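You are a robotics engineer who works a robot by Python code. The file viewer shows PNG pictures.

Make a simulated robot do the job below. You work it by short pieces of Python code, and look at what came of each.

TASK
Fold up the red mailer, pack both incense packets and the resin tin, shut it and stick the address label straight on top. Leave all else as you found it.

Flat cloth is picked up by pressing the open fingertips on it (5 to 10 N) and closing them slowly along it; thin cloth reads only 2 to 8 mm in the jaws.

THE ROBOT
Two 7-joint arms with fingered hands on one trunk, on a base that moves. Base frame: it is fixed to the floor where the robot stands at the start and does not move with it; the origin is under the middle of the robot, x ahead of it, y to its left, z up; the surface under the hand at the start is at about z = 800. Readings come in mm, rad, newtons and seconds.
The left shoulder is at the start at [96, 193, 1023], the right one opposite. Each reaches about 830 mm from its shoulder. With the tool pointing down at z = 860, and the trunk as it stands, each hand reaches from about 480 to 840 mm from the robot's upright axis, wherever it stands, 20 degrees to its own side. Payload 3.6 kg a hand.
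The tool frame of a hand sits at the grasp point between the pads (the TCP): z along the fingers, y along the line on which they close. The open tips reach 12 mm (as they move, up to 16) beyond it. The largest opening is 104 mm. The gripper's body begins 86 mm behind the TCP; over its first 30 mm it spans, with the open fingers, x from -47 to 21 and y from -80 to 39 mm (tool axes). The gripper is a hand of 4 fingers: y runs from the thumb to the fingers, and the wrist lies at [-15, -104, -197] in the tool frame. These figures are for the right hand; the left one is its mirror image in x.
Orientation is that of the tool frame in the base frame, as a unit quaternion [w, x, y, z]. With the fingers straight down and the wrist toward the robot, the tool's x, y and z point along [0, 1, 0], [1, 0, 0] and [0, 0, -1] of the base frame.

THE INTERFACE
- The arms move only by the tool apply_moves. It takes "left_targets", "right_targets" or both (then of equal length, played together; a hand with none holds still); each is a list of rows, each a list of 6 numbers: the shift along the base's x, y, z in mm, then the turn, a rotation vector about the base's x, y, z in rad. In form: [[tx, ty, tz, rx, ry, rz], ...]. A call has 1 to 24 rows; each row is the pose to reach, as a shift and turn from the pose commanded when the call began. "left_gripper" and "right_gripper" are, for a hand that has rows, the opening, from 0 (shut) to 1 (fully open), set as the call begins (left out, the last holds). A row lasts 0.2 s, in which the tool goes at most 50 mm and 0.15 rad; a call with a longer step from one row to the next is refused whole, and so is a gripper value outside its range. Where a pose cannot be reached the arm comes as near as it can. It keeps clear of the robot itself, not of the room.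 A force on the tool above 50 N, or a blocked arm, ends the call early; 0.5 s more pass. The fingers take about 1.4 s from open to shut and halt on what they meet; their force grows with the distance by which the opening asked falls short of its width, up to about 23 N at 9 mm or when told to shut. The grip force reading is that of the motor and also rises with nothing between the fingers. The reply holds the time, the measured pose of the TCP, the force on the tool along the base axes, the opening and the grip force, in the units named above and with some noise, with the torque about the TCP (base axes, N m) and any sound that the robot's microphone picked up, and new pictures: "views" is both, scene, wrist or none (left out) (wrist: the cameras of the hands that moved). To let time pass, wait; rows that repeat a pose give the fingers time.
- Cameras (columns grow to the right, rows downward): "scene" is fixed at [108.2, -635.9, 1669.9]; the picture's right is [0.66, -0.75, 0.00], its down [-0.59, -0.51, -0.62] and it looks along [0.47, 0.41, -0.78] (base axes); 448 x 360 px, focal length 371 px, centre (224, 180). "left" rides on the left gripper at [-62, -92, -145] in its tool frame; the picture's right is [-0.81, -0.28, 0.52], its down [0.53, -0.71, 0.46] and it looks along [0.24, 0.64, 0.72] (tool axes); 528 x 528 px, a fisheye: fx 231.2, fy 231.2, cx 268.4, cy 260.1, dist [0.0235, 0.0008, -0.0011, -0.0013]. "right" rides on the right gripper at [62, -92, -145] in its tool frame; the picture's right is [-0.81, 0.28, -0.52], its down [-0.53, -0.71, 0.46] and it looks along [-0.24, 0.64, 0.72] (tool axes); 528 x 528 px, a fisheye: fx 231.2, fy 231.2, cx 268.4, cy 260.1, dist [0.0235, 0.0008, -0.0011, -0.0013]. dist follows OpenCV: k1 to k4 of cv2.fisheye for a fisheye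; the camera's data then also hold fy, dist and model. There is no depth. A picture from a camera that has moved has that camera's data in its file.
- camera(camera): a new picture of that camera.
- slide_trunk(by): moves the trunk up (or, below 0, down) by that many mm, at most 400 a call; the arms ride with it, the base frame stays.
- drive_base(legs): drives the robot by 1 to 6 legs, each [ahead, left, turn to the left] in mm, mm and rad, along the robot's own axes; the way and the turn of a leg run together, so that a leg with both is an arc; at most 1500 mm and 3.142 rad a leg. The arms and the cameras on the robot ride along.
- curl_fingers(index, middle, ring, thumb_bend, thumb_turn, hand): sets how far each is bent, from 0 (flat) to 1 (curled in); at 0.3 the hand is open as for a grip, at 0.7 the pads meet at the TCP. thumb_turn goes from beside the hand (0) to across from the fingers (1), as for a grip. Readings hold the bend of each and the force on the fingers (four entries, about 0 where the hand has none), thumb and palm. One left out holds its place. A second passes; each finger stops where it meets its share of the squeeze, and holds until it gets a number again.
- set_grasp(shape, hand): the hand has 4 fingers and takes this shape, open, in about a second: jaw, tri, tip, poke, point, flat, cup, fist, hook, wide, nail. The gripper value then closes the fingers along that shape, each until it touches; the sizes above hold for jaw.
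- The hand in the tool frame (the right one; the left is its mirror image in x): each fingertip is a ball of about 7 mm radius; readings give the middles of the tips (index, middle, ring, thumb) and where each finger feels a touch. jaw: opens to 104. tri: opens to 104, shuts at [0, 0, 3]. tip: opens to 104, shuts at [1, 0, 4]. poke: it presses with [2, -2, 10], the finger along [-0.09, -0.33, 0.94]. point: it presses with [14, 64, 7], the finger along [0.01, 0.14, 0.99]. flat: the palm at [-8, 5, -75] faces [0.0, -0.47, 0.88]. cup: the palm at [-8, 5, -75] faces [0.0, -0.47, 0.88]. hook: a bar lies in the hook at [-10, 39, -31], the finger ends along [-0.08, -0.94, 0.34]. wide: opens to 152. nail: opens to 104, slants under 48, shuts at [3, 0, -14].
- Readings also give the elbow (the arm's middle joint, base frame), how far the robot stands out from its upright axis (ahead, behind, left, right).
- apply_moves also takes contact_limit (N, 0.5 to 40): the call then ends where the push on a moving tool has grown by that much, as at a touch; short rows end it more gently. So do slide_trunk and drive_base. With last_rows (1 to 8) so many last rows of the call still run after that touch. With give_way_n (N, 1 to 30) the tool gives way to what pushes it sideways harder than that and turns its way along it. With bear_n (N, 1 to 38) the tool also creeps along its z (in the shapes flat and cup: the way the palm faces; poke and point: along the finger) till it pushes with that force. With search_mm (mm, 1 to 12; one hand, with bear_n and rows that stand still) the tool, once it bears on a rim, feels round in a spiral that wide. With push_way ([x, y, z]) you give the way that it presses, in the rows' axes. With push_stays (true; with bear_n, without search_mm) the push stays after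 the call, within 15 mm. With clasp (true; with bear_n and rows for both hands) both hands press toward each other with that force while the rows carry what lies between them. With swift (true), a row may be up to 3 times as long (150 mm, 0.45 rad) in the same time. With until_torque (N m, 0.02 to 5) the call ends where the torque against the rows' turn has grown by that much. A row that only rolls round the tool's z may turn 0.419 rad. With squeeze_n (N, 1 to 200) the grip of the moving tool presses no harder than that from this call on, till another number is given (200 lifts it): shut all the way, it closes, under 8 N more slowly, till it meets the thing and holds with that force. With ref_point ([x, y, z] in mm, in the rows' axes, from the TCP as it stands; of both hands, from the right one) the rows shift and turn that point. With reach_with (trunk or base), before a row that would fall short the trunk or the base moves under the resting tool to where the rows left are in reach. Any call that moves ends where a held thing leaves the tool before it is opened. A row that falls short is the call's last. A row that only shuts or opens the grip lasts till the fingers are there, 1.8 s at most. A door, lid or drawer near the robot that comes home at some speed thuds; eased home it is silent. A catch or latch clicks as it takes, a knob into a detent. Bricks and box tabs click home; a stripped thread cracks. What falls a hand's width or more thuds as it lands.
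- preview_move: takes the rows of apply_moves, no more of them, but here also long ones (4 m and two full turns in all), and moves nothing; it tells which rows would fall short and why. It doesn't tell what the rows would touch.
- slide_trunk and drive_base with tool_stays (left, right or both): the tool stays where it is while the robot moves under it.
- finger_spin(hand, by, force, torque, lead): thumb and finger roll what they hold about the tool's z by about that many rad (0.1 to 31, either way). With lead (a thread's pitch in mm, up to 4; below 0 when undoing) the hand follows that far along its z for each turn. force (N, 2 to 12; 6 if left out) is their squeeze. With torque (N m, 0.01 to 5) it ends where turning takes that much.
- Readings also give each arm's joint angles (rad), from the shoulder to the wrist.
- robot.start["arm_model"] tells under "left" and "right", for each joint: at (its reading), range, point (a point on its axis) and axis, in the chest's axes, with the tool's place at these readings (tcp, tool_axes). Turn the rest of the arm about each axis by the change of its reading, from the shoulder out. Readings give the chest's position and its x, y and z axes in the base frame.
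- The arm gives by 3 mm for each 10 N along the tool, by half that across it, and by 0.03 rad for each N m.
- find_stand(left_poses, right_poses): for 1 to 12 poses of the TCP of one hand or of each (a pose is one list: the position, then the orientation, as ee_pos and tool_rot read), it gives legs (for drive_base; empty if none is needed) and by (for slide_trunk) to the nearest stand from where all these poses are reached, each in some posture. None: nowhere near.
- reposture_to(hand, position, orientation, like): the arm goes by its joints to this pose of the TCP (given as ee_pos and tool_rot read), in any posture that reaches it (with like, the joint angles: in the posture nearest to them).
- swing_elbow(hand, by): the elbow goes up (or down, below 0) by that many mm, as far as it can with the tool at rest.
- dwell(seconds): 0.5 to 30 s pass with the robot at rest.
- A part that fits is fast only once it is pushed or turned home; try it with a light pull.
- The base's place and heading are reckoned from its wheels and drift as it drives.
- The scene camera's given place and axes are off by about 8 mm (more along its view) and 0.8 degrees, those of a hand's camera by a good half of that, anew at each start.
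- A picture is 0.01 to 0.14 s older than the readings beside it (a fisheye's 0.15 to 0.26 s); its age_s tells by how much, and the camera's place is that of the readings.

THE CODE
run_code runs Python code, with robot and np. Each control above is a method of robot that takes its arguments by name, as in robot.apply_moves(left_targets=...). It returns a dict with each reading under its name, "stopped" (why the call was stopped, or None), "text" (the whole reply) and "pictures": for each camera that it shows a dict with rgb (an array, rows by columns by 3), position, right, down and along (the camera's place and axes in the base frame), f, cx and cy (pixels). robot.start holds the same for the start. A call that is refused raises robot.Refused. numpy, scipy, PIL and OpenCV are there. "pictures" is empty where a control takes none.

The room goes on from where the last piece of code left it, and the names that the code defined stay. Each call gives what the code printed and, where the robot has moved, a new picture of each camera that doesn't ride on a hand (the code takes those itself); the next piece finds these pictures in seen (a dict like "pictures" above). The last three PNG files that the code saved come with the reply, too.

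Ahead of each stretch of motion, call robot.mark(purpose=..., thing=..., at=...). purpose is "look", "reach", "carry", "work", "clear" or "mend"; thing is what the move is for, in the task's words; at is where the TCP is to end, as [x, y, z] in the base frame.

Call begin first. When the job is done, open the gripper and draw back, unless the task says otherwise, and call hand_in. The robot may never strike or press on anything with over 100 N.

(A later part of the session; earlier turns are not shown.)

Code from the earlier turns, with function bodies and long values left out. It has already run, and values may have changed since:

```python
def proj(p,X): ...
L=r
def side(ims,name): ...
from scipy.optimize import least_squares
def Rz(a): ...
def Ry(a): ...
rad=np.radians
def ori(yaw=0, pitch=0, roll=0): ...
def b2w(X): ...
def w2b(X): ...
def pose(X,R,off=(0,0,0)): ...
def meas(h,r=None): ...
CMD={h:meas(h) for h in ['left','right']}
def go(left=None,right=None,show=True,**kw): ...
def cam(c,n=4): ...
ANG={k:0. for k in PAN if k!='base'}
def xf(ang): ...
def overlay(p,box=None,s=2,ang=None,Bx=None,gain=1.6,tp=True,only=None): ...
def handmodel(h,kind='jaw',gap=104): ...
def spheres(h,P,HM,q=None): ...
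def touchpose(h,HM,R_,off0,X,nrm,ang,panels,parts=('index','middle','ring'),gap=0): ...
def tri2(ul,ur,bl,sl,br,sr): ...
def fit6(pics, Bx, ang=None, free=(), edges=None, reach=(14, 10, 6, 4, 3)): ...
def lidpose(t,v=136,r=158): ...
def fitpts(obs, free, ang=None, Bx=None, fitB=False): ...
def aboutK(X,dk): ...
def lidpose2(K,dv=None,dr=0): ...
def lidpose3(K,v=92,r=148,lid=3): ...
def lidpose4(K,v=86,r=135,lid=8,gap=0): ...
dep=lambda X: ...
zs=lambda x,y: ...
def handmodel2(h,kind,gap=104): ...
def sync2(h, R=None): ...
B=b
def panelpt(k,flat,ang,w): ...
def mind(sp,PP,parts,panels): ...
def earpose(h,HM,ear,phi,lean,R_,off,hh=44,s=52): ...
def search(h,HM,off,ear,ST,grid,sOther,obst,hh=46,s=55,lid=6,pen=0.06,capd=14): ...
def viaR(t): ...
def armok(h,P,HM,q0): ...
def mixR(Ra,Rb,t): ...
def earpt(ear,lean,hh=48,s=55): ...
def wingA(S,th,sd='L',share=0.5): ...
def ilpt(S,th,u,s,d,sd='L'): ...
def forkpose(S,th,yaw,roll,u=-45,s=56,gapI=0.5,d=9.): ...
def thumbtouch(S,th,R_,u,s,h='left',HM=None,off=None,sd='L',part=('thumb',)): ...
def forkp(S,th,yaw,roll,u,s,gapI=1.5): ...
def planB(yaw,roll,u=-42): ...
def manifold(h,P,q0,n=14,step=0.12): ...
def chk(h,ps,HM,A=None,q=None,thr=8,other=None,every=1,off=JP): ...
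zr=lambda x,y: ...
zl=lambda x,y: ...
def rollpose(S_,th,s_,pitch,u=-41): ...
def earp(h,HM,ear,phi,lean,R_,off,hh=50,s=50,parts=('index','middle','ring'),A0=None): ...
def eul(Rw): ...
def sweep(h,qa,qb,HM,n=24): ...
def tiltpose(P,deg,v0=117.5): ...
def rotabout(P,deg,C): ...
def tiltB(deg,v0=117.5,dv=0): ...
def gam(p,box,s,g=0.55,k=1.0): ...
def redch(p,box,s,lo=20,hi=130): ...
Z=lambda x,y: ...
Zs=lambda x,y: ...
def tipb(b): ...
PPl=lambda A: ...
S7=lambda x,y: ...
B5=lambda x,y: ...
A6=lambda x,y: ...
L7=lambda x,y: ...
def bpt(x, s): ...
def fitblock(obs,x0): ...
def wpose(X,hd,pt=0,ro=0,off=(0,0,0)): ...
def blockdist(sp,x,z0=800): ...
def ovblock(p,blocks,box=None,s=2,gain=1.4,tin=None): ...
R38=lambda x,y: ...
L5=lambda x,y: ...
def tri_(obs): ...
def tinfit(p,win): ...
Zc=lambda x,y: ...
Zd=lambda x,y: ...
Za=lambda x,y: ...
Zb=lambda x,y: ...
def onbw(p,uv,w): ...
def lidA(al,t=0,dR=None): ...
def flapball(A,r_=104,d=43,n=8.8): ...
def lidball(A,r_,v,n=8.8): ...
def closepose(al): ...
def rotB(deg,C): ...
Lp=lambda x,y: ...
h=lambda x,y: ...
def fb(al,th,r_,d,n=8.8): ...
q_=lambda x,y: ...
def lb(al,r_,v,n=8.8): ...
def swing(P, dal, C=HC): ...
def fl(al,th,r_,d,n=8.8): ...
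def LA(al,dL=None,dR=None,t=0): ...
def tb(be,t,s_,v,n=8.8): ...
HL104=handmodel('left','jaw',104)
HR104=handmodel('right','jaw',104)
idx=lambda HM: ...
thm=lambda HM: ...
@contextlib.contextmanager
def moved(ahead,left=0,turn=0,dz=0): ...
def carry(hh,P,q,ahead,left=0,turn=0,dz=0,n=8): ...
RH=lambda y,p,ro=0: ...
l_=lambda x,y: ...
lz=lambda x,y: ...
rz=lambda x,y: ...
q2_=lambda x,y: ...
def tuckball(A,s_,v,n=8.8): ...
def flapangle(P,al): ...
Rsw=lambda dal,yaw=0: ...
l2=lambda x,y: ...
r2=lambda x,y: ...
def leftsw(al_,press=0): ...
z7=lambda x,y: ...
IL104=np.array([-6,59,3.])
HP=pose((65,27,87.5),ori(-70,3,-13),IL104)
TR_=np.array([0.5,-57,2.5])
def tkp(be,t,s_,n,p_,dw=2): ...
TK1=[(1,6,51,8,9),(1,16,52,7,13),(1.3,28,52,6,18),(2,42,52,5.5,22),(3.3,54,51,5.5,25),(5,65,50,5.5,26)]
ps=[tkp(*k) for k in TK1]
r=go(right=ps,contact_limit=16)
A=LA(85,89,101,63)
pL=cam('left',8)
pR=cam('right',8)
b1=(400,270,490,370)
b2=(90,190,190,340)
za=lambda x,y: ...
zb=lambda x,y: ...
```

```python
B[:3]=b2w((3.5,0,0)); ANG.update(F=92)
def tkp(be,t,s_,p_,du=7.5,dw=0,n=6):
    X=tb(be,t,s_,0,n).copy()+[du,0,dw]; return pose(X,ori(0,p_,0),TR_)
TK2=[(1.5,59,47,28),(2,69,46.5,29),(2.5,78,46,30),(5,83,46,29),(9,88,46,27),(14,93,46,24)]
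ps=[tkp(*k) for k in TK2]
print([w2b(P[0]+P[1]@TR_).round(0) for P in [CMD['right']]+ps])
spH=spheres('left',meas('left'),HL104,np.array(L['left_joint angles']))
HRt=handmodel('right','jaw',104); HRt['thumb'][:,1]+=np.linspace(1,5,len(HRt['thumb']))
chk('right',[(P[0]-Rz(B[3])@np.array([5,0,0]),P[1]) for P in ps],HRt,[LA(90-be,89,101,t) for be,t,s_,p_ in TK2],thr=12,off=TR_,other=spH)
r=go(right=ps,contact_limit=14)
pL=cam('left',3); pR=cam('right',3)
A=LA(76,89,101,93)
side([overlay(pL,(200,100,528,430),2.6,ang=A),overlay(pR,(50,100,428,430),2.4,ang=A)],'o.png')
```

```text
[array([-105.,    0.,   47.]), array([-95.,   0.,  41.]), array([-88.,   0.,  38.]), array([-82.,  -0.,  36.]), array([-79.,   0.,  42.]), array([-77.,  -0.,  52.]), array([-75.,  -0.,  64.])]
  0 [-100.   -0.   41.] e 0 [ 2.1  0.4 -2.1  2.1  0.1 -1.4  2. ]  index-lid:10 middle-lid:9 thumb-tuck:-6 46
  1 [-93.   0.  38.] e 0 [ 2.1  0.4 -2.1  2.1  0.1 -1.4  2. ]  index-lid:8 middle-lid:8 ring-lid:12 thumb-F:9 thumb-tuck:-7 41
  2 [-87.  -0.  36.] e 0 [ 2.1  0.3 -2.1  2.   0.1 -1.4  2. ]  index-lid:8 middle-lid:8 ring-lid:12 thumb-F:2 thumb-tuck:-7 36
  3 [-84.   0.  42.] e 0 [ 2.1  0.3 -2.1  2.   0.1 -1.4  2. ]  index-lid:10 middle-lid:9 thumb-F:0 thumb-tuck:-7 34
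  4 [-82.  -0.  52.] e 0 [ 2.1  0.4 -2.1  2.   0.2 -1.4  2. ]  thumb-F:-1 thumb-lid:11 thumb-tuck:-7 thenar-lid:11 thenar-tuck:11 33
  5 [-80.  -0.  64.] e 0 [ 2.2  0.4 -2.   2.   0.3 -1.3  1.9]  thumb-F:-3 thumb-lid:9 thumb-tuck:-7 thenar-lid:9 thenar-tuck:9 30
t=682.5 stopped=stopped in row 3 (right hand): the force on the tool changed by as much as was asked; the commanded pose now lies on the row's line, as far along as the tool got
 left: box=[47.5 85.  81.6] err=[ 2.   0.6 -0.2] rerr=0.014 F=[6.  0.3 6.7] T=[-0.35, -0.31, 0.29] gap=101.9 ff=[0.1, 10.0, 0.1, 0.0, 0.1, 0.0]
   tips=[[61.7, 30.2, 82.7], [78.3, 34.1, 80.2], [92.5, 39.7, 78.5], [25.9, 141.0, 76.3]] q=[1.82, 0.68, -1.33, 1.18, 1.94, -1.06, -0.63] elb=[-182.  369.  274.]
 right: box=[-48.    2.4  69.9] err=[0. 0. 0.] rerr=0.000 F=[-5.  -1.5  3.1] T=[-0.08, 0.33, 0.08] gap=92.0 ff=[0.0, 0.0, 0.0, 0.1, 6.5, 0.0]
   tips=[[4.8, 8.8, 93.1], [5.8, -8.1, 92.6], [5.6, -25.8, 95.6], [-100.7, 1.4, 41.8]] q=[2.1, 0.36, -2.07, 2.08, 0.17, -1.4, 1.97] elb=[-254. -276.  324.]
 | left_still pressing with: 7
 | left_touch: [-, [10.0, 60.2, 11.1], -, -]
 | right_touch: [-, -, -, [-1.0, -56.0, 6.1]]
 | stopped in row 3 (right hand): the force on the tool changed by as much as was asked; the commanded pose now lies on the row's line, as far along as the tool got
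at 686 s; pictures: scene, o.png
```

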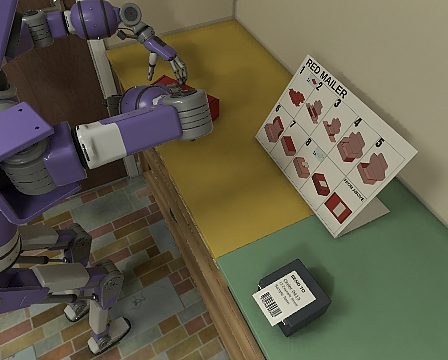

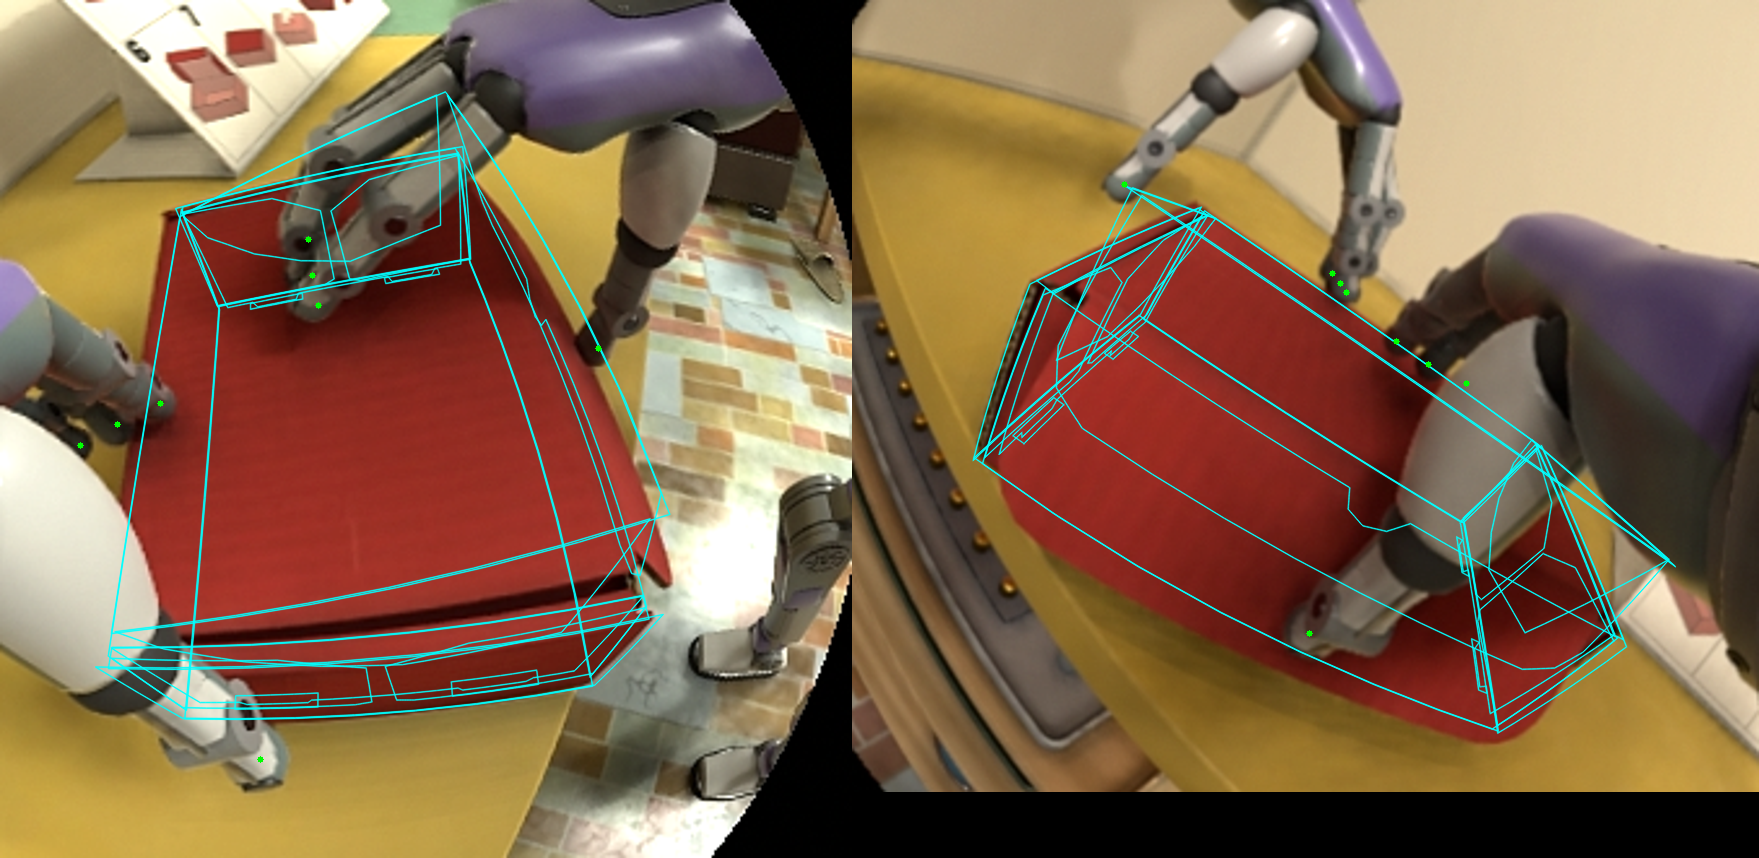

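```python
print(L['text'][-400:])
sync2('right',meas('right')[1])
P0=CMD['right']; TR_=np.array(L['right_fingertips'][3]); print(TR_,eul(P0[1]))
T00=w2b(P0[0]+P0[1]@TR_); R00=Rz(-B[3])@P0[1]; print(T00)
def thp(du,dw,dp): return pose(T00+[du,0,dw],Ry(-rad(dp))@R00,TR_)
ps=[thp(0.5,4,-1),thp(1.5,9,-2.5),thp(2.5,14,-4),thp(4,19,-6)]
r=go(right=ps,contact_limit=12)
pL=cam('left',3); pR=cam('right',3)
A=LA(81,89,101,70)
side([overlay(pL,(200,100,528,430),2.6,ang=A),overlay(pR,(50,100,428,430),2.4,ang=A)],'o.png')
```

```text
, up): [-372.0, 164.0]
robot x, y, heading: [157.0, 131.8, -0.066]
stands out: [680.0, 267.0, 436.0, 347.0]
chest position: [215.8, 126.2, 1148.3]
chest axes: [[0.8622, -0.0549, -0.5035], [0.0636, 0.998, 0.0001], [0.5025, -0.0321, 0.864]]
stopped in row 3 (right hand): the force on the tool changed by as much as was asked; the commanded pose now lies on the row's line, as far along as the tool got
right cmd-meas [ 2.9 -1.1  0.2] fit 1.3
[ -0.9 -59.7   1.1] [ 0. 27.  0.]
[-97.8805   0.2759  42.0374]
t=689.9 stopped=None
 left: box=[48.2 86.6 80.7] err=[ 2.7  2.2 -1.1] rerr=0.016 F=[6.  1.9 4.4] T=[-0.24, -0.2, 0.35] gap=102.1 ff=[0.1, 8.9, 0.0, 0.1, 0.1, 0.0]
   tips=[[62.6, 31.9, 81.6], [79.2, 35.7, 79.5], [93.3, 41.5, 77.4], [26.4, 142.5, 75.5]] q=[1.82, 0.68, -1.33, 1.18, 1.93, -1.06, -0.63] elb=[-183.  370.  278.]
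 right: box=[-40.4   2.4  83.5] err=[-1.8  1.1  0.1] rerr=0.005 F=[-3.2 -0.8  0. ] T=[0.0, 0.11, 0.0] gap=91.9 ff=[0.0, 0.1, 0.0, 0.0, 3.1, 0.1]
   tips=[[14.5, 8.8, 101.3], [15.5, -8.1, 100.6], [15.6, -25.8, 103.6], [-95.1, 5.8, 60.6]] q=[2.16, 0.37, -2.02, 2.04, 0.35, -1.3, 1.9] elb=[-252. -275.  346.]
 | left_still pressing with: 7
 | left_touch: [-, [8.1, 62.0, 10.7], -, -]
 | right_touch: [-, -, -, [3.4, -55.4, 6.5]]
at 694 s; pictures: scene, o.png
```

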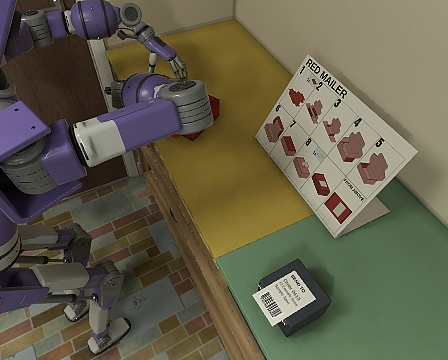

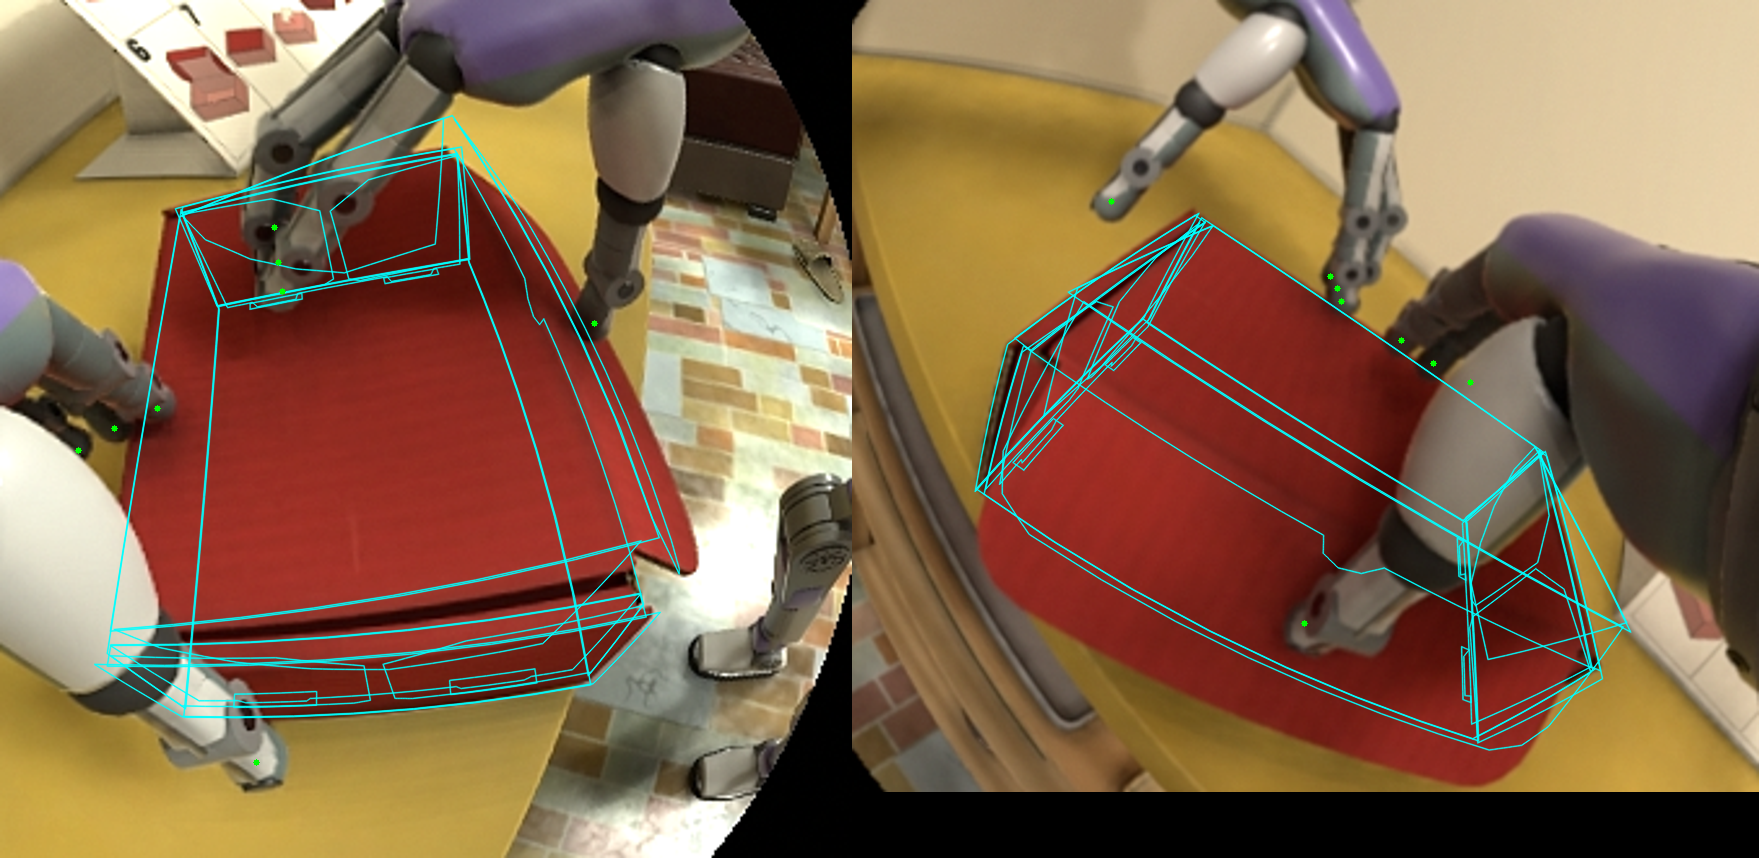

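```python
TR_=np.array([0.5,-57,2.])
def tw(u,w,p_,v=0): return pose((u,v,w),ori(0,p_,0),TR_)
print(w2b(CMD['right'][0]+CMD['right'][1]@TR_))
ps=[tw(-101,64,20),tw(-110,69,19),tw(-116,76,17.5),tw(-118,85,16)]
robot.mark(purpose='mend',thing='tuck flap of the red mailer',at=ps[-1][0].tolist())
r=go(right=ps)
pL=cam('left',3); pR=cam('right',3)
A=LA(78,89,101,42)
side([overlay(pL,(200,100,528,430),2.6,ang=A),overlay(pR,(50,100,428,430),2.4,ang=A)],'o.png')
```

```text
[-91.0421   1.6852  61.1696]
t=696.1 stopped=None
 left: box=[46.4 85.1 80.3] err=[ 0.8  0.7 -1.5] rerr=0.007 F=[1.2 1.  7.6] T=[-0.43, -0.29, 0.05] gap=102.8 ff=[0.2, 8.0, 0.1, 0.0, 0.0, 0.1]
   tips=[[60.1, 30.2, 81.4], [75.7, 33.9, 78.9], [90.9, 39.4, 77.0], [25.2, 141.3, 75.0]] q=[1.82, 0.68, -1.33, 1.18, 1.94, -1.07, -0.64] elb=[-184.  371.  276.]
 right: box=[-63.9   0.3 103.1] err=[-0.1  0.8  0.5] rerr=0.009 F=[-0.9 -0.3  0.6] T=[0.0, 0.07, 0.0] gap=101.5 ff=[0.1, 0.0, 0.0, 0.0, 0.8, 0.1]
   tips=[[-7.7, 6.7, 116.3], [-6.8, -10.2, 115.8], [-6.6, -27.9, 118.9], [-120.2, 0.4, 84.0]] q=[2.21, 0.4, -1.96, 2.12, 0.51, -1.33, 1.84] elb=[-261. -282.  364.]
 | left_still pressing with: 7
 | left_touch: [-, [7.7, 61.9, 10.9], -, -]
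 | right_touch: [-, -, -, [0.5, -58.9, 9.2]]
at 696 s; pictures: scene, o.png
```

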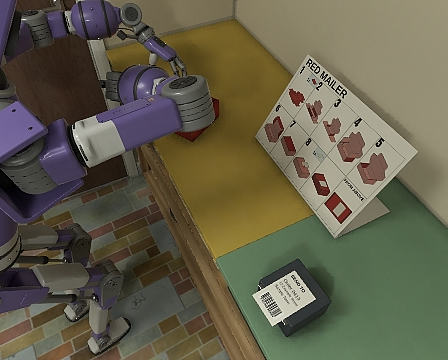

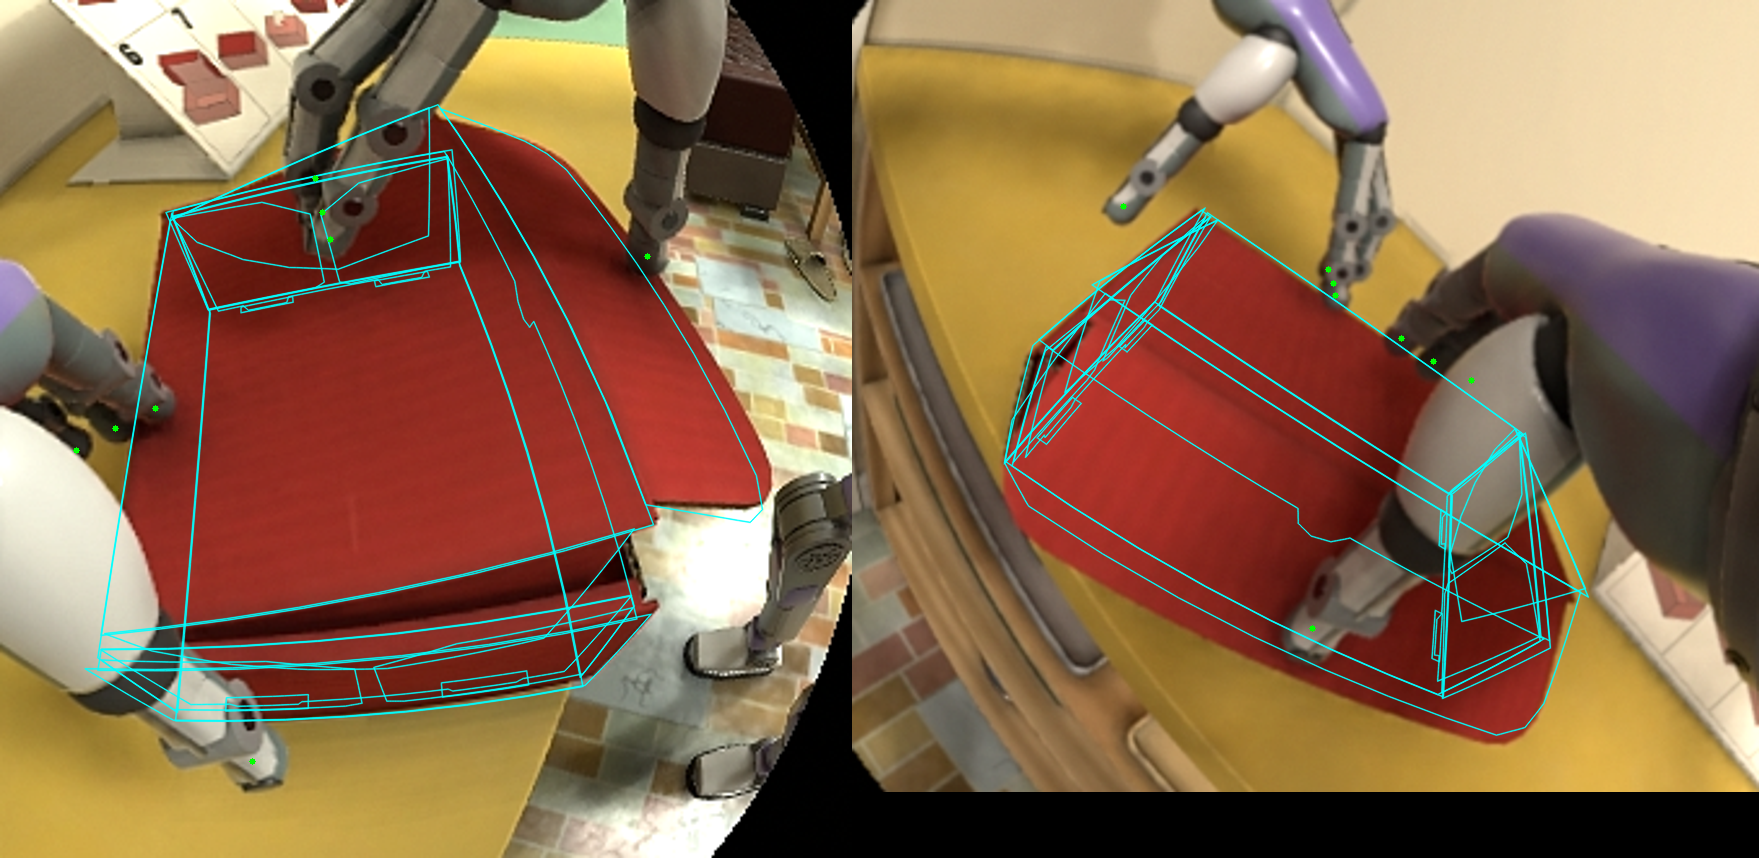

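```python
ps=[tw(-113,79,17.5),tw(-106,72,20),tw(-98,66.5,22),tw(-90.5,63,23),tw(-85,61.5,23),tw(-81,69,21)]
spH=spheres('left',meas('left'),HL104,np.array(L['left_joint angles']))
chk('right',[(P[0]-Rz(B[3])@np.array([4,0,0]),P[1]) for P in ps],HR104,[LA(78,89,101,t) for t in (48,58,68,77,84)]+[LA(74,89,101,90)],thr=12,off=TR_,other=spH)
robot.mark(purpose='work',thing='fold the tuck flap of the red mailer',at=ps[-1][0].tolist())
r=go(right=ps,contact_limit=11)
pL=cam('left',3); pR=cam('right',3)
A=LA(75,89,101,89)
side([overlay(pL,(200,100,528,430),2.6,ang=A),overlay(pR,(50,100,428,430),2.4,ang=A)],'o.png')
```

```text
0 [-117.   -0.   79.] e 0 [ 2.2  0.4 -2.   2.1  0.5 -1.3  1.9]  thumb-tuck:0 59
  1 [-110.   -0.   72.] e 0 [ 2.2  0.4 -2.   2.1  0.4 -1.4  1.9]  index-lid:12 middle-lid:11 thumb-tuck:0 54
  2 [-102.   -0.   66.] e 0 [ 2.2  0.4 -2.   2.1  0.3 -1.4  1.9]  index-lid:11 middle-lid:11 thumb-tuck:-1 48
  3 [-94.  -0.  63.] e 0 [ 2.1  0.4 -2.   2.1  0.3 -1.3  1.9]  index-lid:11 middle-lid:11 thumb-tuck:-1 42
  4 [-89.  -0.  62.] e 0 [ 2.1  0.4 -2.   2.   0.3 -1.3  1.9]  index-lid:11 middle-lid:11 thumb-F:10 thumb-tuck:-1 37
  5 [-85.  -0.  69.] e 0 [ 2.2  0.4 -2.   2.   0.4 -1.3  1.9]  index-lid:12 middle-lid:11 thumb-F:7 thumb-tuck:-1 thenar-tuck:12 33
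t=698.3 stopped=None
 left: box=[46.7 85.6 80.6] err=[ 1.1  1.2 -1.2] rerr=0.007 F=[ 4.2 -0.6  5.3] T=[-0.28, -0.2, 0.18] gap=102.9 ff=[0.1, 7.4, 0.1, 0.0, 0.0, 0.0]
   tips=[[60.7, 30.0, 82.0], [79.6, 33.4, 77.2], [91.3, 40.0, 77.3], [25.5, 141.7, 75.4]] q=[1.82, 0.68, -1.33, 1.18, 1.94, -1.07, -0.64] elb=[-184.  369.  275.]
 right: box=[-29.4  -0.1  89.8] err=[-0.9  0.4 -1.5] rerr=0.004 F=[-5.3 -0.9  1.6] T=[-0.05, 0.22, 0.06] gap=97.5 ff=[0.0, 0.1, 0.0, 0.1, 4.8, 0.0]
   tips=[[25.5, 6.0, 107.5], [26.4, -10.9, 107.0], [26.4, -28.6, 110.1], [-86.3, -0.5, 67.9]] q=[2.18, 0.37, -2.01, 2.01, 0.38, -1.28, 1.87] elb=[-253. -275.  353.]
 | left_still pressing with: 7
 | left_touch: [-, [10.8, 63.1, 11.2], -, -]
 | right_touch: [-, -, -, [-0.2, -58.2, 6.7]]
at 699 s; pictures: scene, o.png
```

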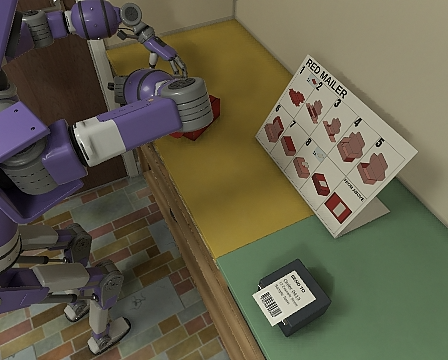

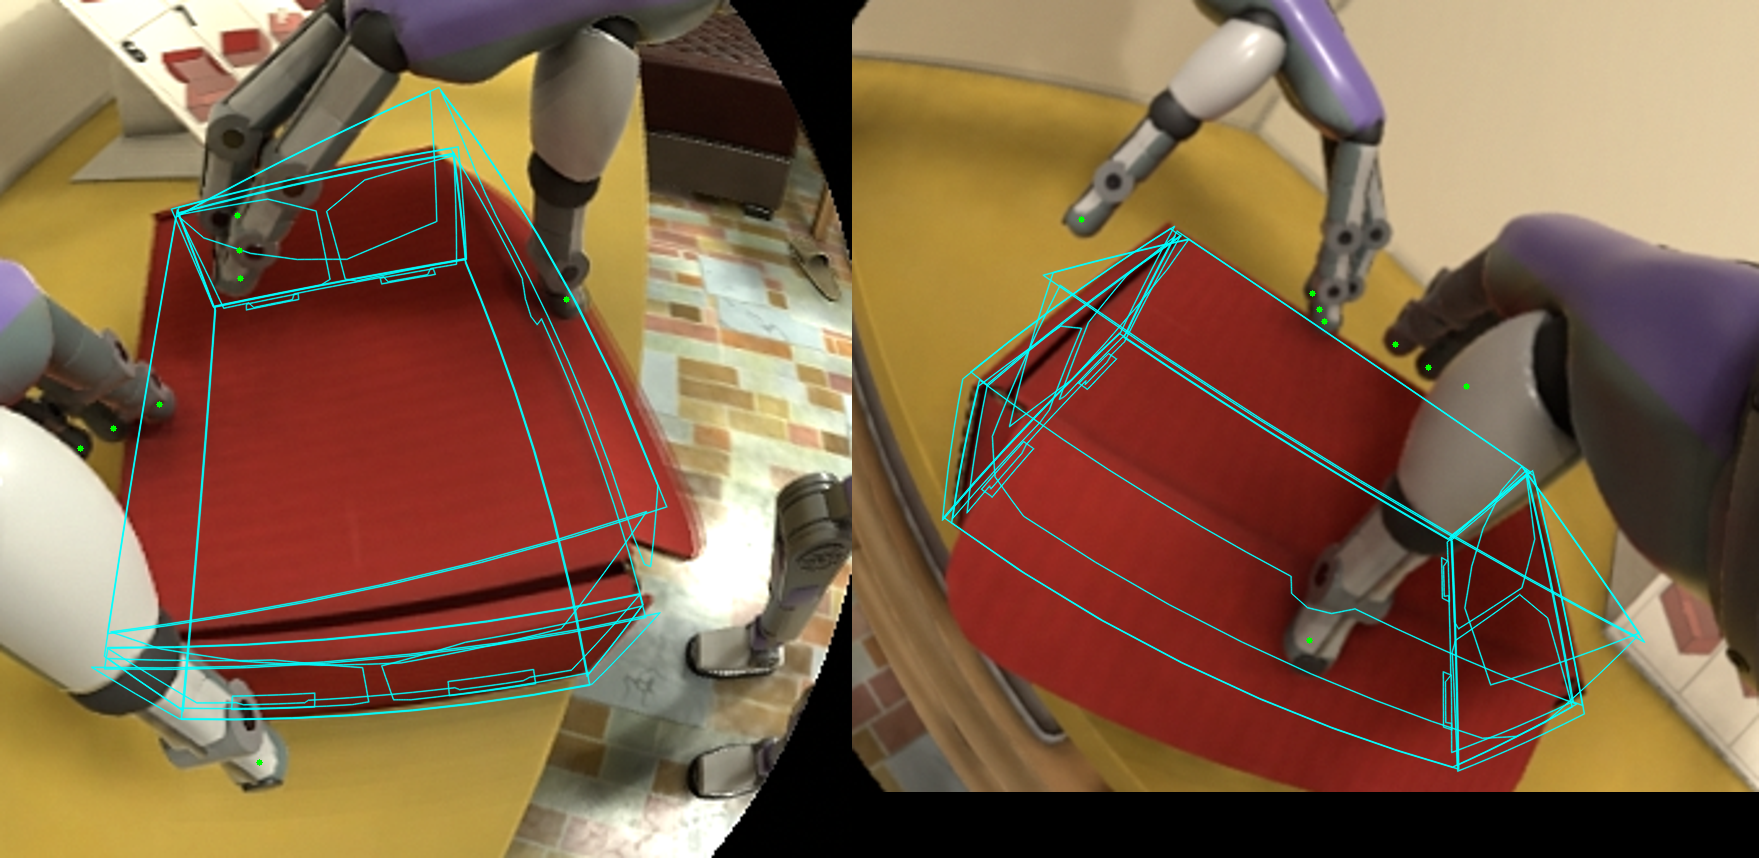

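```python
sync2('left',HP[1])
TR_=np.array([0,-60,2.])
pr=[tw(-97,75,20,2),tw(-108,84,19,5),tw(-117,95,18,9),tw(-121,108,18,13),tw(-124,121,18,17),tw(-127,133,18,20),tw(-129,144,17,23),tw(-129,150,16,24)]
RHd=ori(-70,3,-13)
I=w2b(CMD['left'][0]+CMD['left'][1]@IL104); print(I)
pl=[pose(X,RHd,IL104) for X in [I,I+[0,0,2],(62,28,87),(71,28,88),(81,28,86),(85,28,77),(85,28,68),(84,28,64)]]
chk('left',pl[-4:],HL104,LA(55,89,101,37),thr=10,off=IL104)
robot.mark(purpose='mend',thing='tuck flap of the red mailer',at=pr[-1][0].tolist())
r=go(left=pl,right=pr)
pL=cam('left',3); pR=cam('right',3)
A=LA(55,89,101,37)
side([overlay(pL,(200,50,528,430),2.4,ang=A),overlay(pR,(50,100,428,480),2.4,ang=A)],'o.png')
```

```text
left cmd-meas [-2.7 -0.  -4.5] fit 1.9
[58.7807 28.0888 77.5419]
  0 [81. 28. 86.] e 0 [ 1.8  0.6 -1.3  1.   2.  -1.1 -0.7] h145 w191 index-K:6 index-lid:6 
  1 [85. 28. 77.] e 0 [ 1.8  0.6 -1.3  1.   2.  -1.1 -0.7] h145 w192 index-K:4 index-lid:4 
  2 [85. 28. 68.] e 0 [ 1.8  0.6 -1.3  1.   2.  -1.1 -0.8] h145 w192 index-K:3 index-lid:5 
  3 [84. 28. 64.] e 0 [ 1.8  0.6 -1.3  1.   2.  -1.1 -0.8] h144 w193 index-K:2 index-lid:3 
t=701.6 stopped=None
 left: box=[70.  84.9 62.5] err=[ 0.7 -0.6 -0.1] rerr=0.004 F=[-0.3  0.   0.5] T=[-0.04, 0.01, -0.02] gap=102.9 ff=[0.0, 0.0, 0.1, 0.0, 0.0, 0.0]
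   tips=[[83.1, 28.9, 64.5], [99.8, 32.4, 59.5], [114.4, 39.1, 58.1], [48.9, 141.1, 58.2]] q=[1.82, 0.57, -1.31, 0.97, 1.95, -1.13, -0.75] elb=[-175.  340.  266.]
 right: box=[-72.   23.3 166.7] err=[-0.2 -0.7 -1.8] rerr=0.010 F=[ 0.3 -0.7  0.4] T=[-0.02, -0.01, 0.02] gap=97.5 ff=[0.0, 0.0, 0.0, 0.0, 0.1, 0.1]
   tips=[[-15.9, 29.5, 179.9], [-15.0, 12.6, 179.4], [-14.8, -5.1, 182.5], [-128.1, 24.8, 147.6]] q=[2.36, 0.35, -1.86, 2.15, 0.72, -1.4, 1.81] elb=[-260. -266.  408.]
at 705 s; pictures: scene, o.png
```

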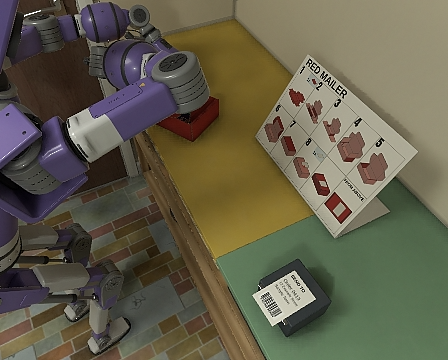

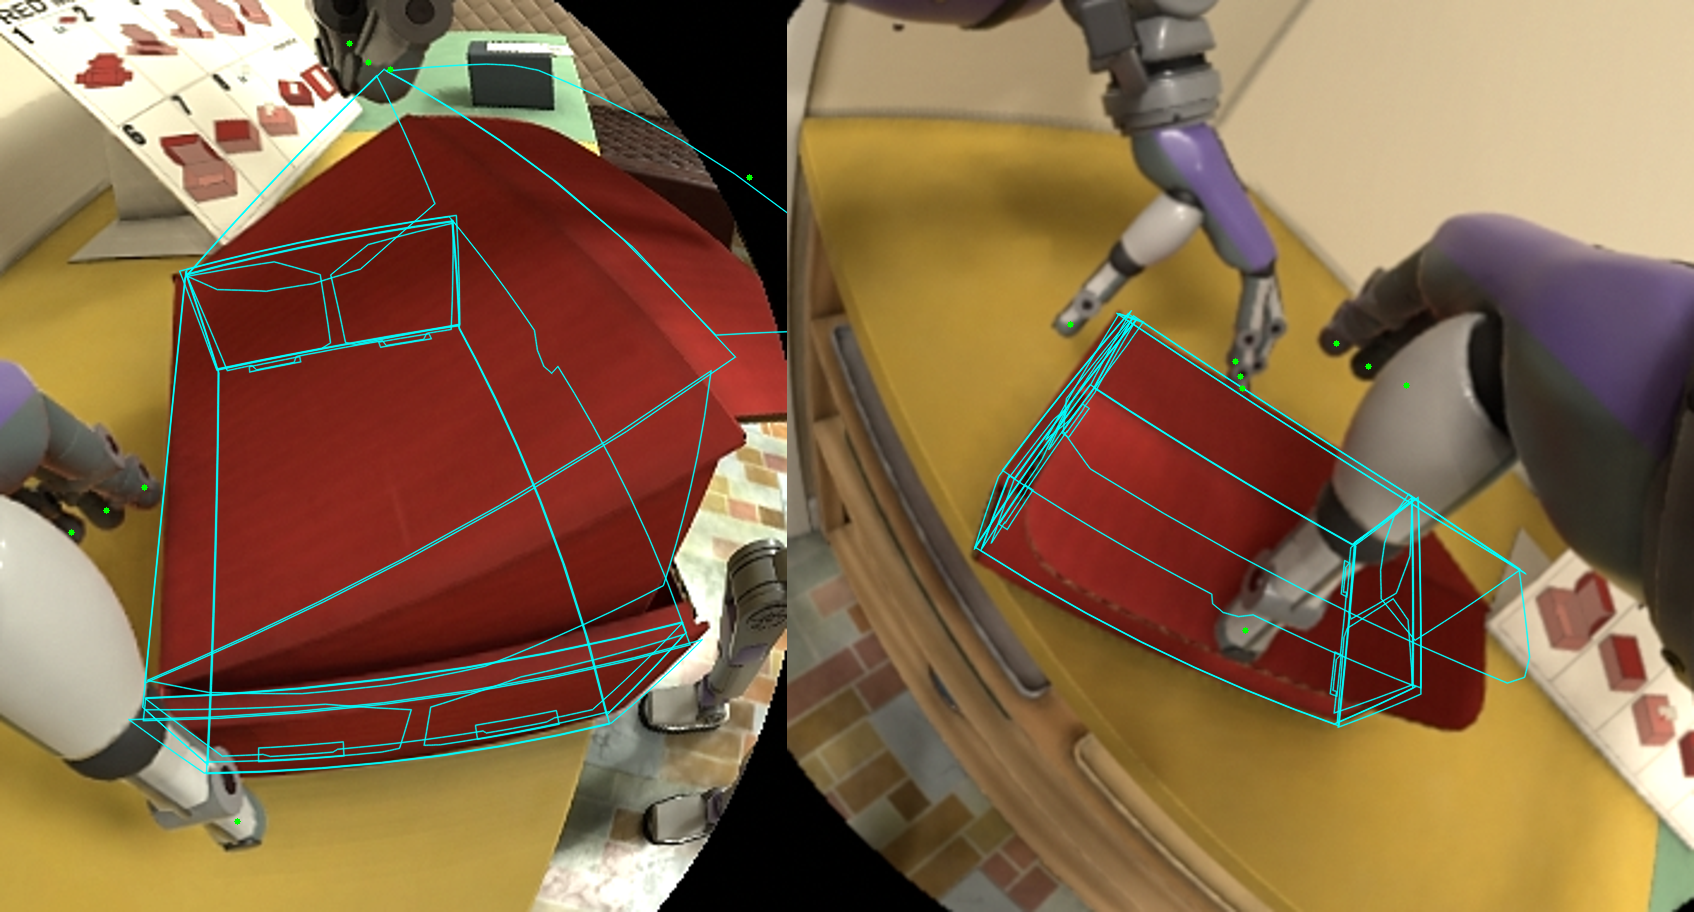

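```python
pL=cam('left',8); pR=cam('right',8)
b1=(440,170,528,370); b2=(110,220,370,420)
side([gam(pL,b1,5,0.5),gam(pR,b2,5,0.55)],'o.png')
```

```text
at 716 s; pictures: o.png
```

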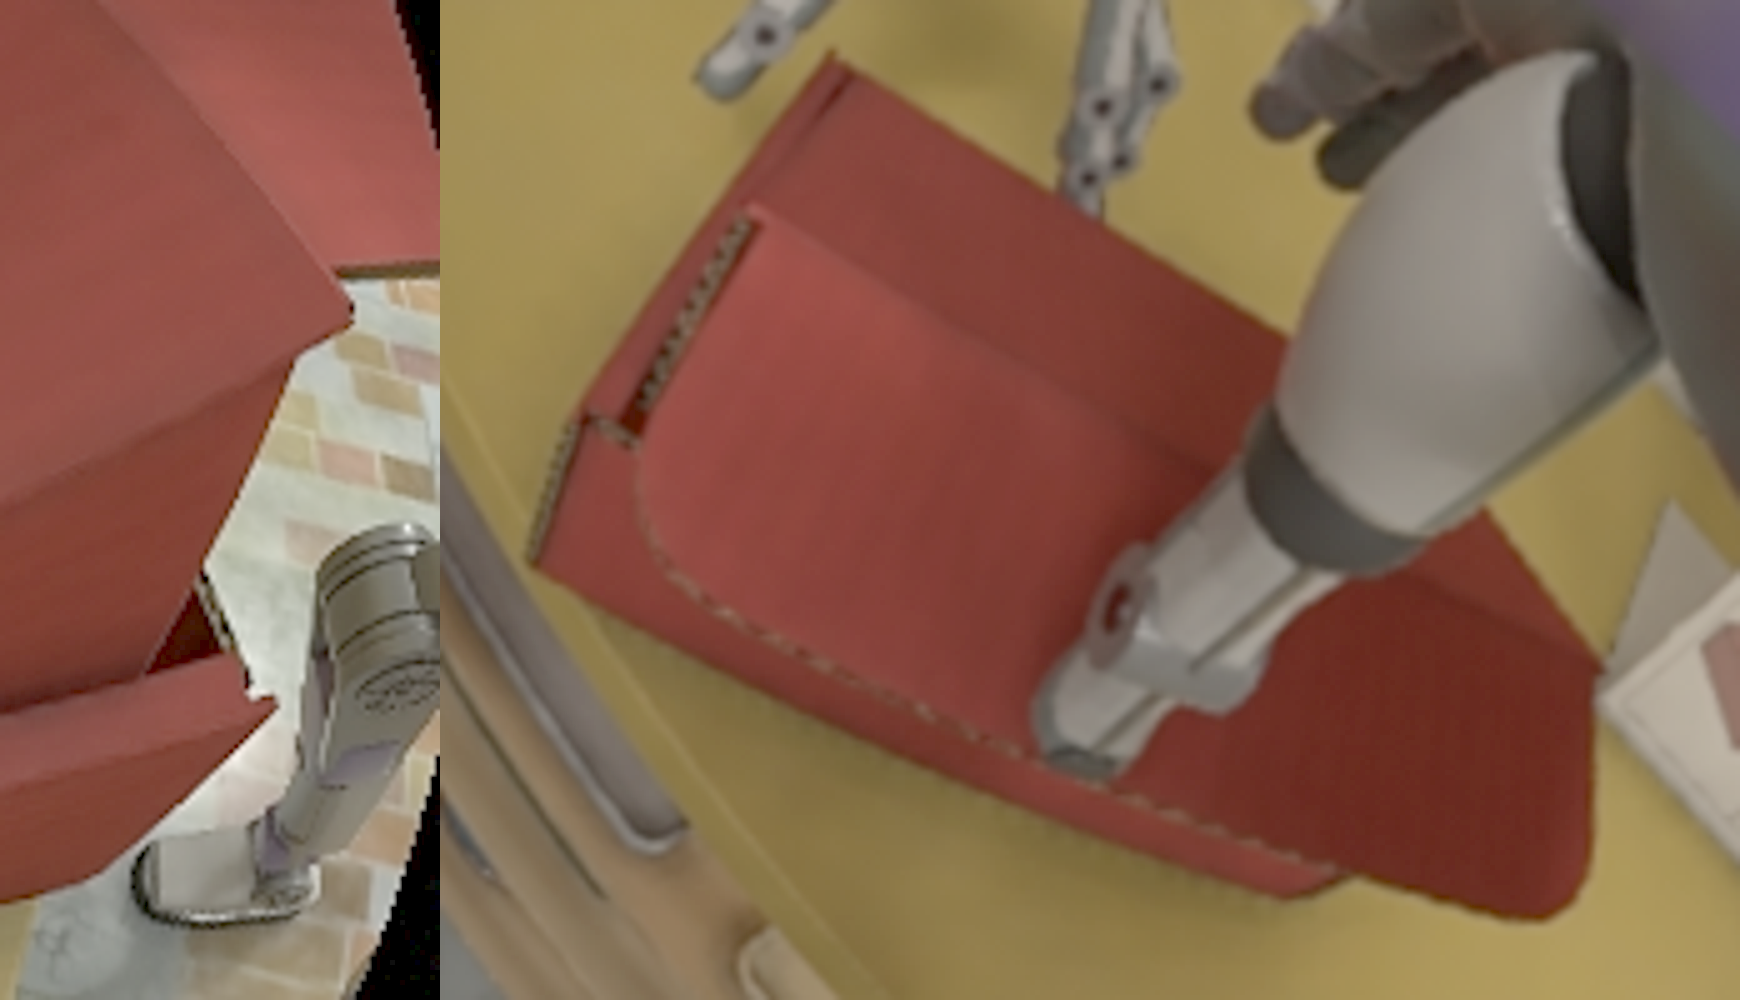

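```python
za=lambda x,y:np.array([x/5+440-0.4,y/5+170-0.4]); zb=lambda x,y:np.array([(x-440)/5+110-0.4,y/5+220-0.4]); l3=lambda x,y:np.array([x/2.4+200,y/2.4+50])
print('lid corner',tri_([(pL,za(354,322)),(pR,zb(745,208))]),'root',tri_([(pL,za(334,266)),(pR,zb(765,220))]))
print('side top',tri_([(pL,za(276,705)),(pR,zb(573,420))]),'bot',tri_([(pL,za(100,868)),(pR,zb(528,560))]),'Ftop',tri_([(pL,za(243,672)),(pR,zb(600,422))]))
print('lid R corner',tri_([(pL,l3(407,115)),(pR,zb(1603,665))]))
def fitall(obs,edges,free,A,Bx=None):
    Bx=B.copy() if Bx is None else Bx
    def un(x):
        a=dict(A); b=Bx.copy()
        for i,k in enumerate(free): a[k]=A[k]+x[i]
        b[[0,1,3]]+=x[len(free):]*[1,1,.01]; return a,b
    def P3(T,b,k,uv,z=1.2): return Rz(b[3])@(T[k][0]@np.array([*uv,z])+T[k][1])+b[:3]
    def res(x):
        a,b=un(x); T=xf(a); o=[proj(p,P3(T,b,k,uv))-px for p,k,uv,px in obs]
        for p,k,uv0,uv1,px in edges:
            C=proj(p,np.array([P3(T,b,k,np.array(uv0)+(np.array(uv1)-np.array(uv0))*t) for t in np.linspace(0,1,41)]))
            i=np.argmin(np.linalg.norm(C[:-1]+C[1:]-2*px,axis=1)); d=C[i+1]-C[i]; d/=np.linalg.norm(d); o.append([np.cross(d,px-C[i])])
        return np.r_[np.concatenate(o),x*0.003]
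    s=least_squares(res,np.zeros(len(free)+3)); a,b=un(s.x)
    print({k:round(float(a[k]),1) for k in free},'beta',round(180-a['K']-a['lid'],1),w2b(b[:3]).round(1),np.degrees(b[3]-B[3]).round(1),s.fun[:-len(s.x)].round(1)); return a,b
obs=[(pL,'lid',(290.5,106),za(354,322)),(pR,'lid',(290.5,106),zb(745,208)),(pL,'lid',(290.5,-106),l3(407,115)),(pR,'lid',(290.5,-104),zb(1603,665)),
(pL,'SL',(-75.5,188),za(276,705)),(pR,'SL',(-75.5,188),zb(573,420)),(pL,'base',(-75.5,117),za(100,868)),(pR,'base',(-75.5,117),zb(528,560)),(pR,'SL',(75.5,188),zb(832,52)),(pL,'SR',(75.5,-188),l3(174,274)),(pR,'F',(-145.5,110),zb(612,428))]
ed=[(pR,'tuck',(354,-90),(354,90),zb(*q)) for q in [(800,655),(1000,745),(1200,822),(1450,905)]]+[(pR,'base',(-75.5,-117),(-75.5,117),zb(*q)) for q in [(800,725),(1200,872)]]+[(pL,'F',(-145.5,-113),(-145.5,113),za(210,598))]
a,b=fitall(obs,ed,['lid','tuck','F','K'],LA(63,89,101,37))
side([overlay(pL,(200,50,528,430),2.4,ang=a,Bx=b),overlay(pR,(50,100,428,480),2.4,ang=a,Bx=b)],'o.png')
```

```text
lid corner (array([-63.5, 102.8, 131.2]), np.float64(0.7)) root (array([-64. ,  97.8, 132.6]), np.float64(1.7))
side top (array([-80.5, 113.3,  71. ]), np.float64(0.9)) bot (array([-81. , 112.5,   4.9]), np.float64(1.0)) Ftop (array([-77.3, 108.1,  71.1]), np.float64(1.3))
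lid R corner (array([ -53.4, -105.6,  131.9]), np.float64(0.1))
{'lid': 65.9, 'tuck': 39.6, 'F': 92.8, 'K': 90.3} beta 23.9 [-1.1 -0.3  0. ] 2.4 [ 0.2  0.6  0.6 -0.6 -0.2 -0.4  0.3  1.   2.4 -1.7  1.1  0.2 -0.4  2.7 -0.1  1.3  1.4 -0.5 -1.2 -0.2  0.7 -0.9 -0.4  0.   0.4  0.1 -2.4  0.4  0.8]
at 716 s; pictures: o.png
```

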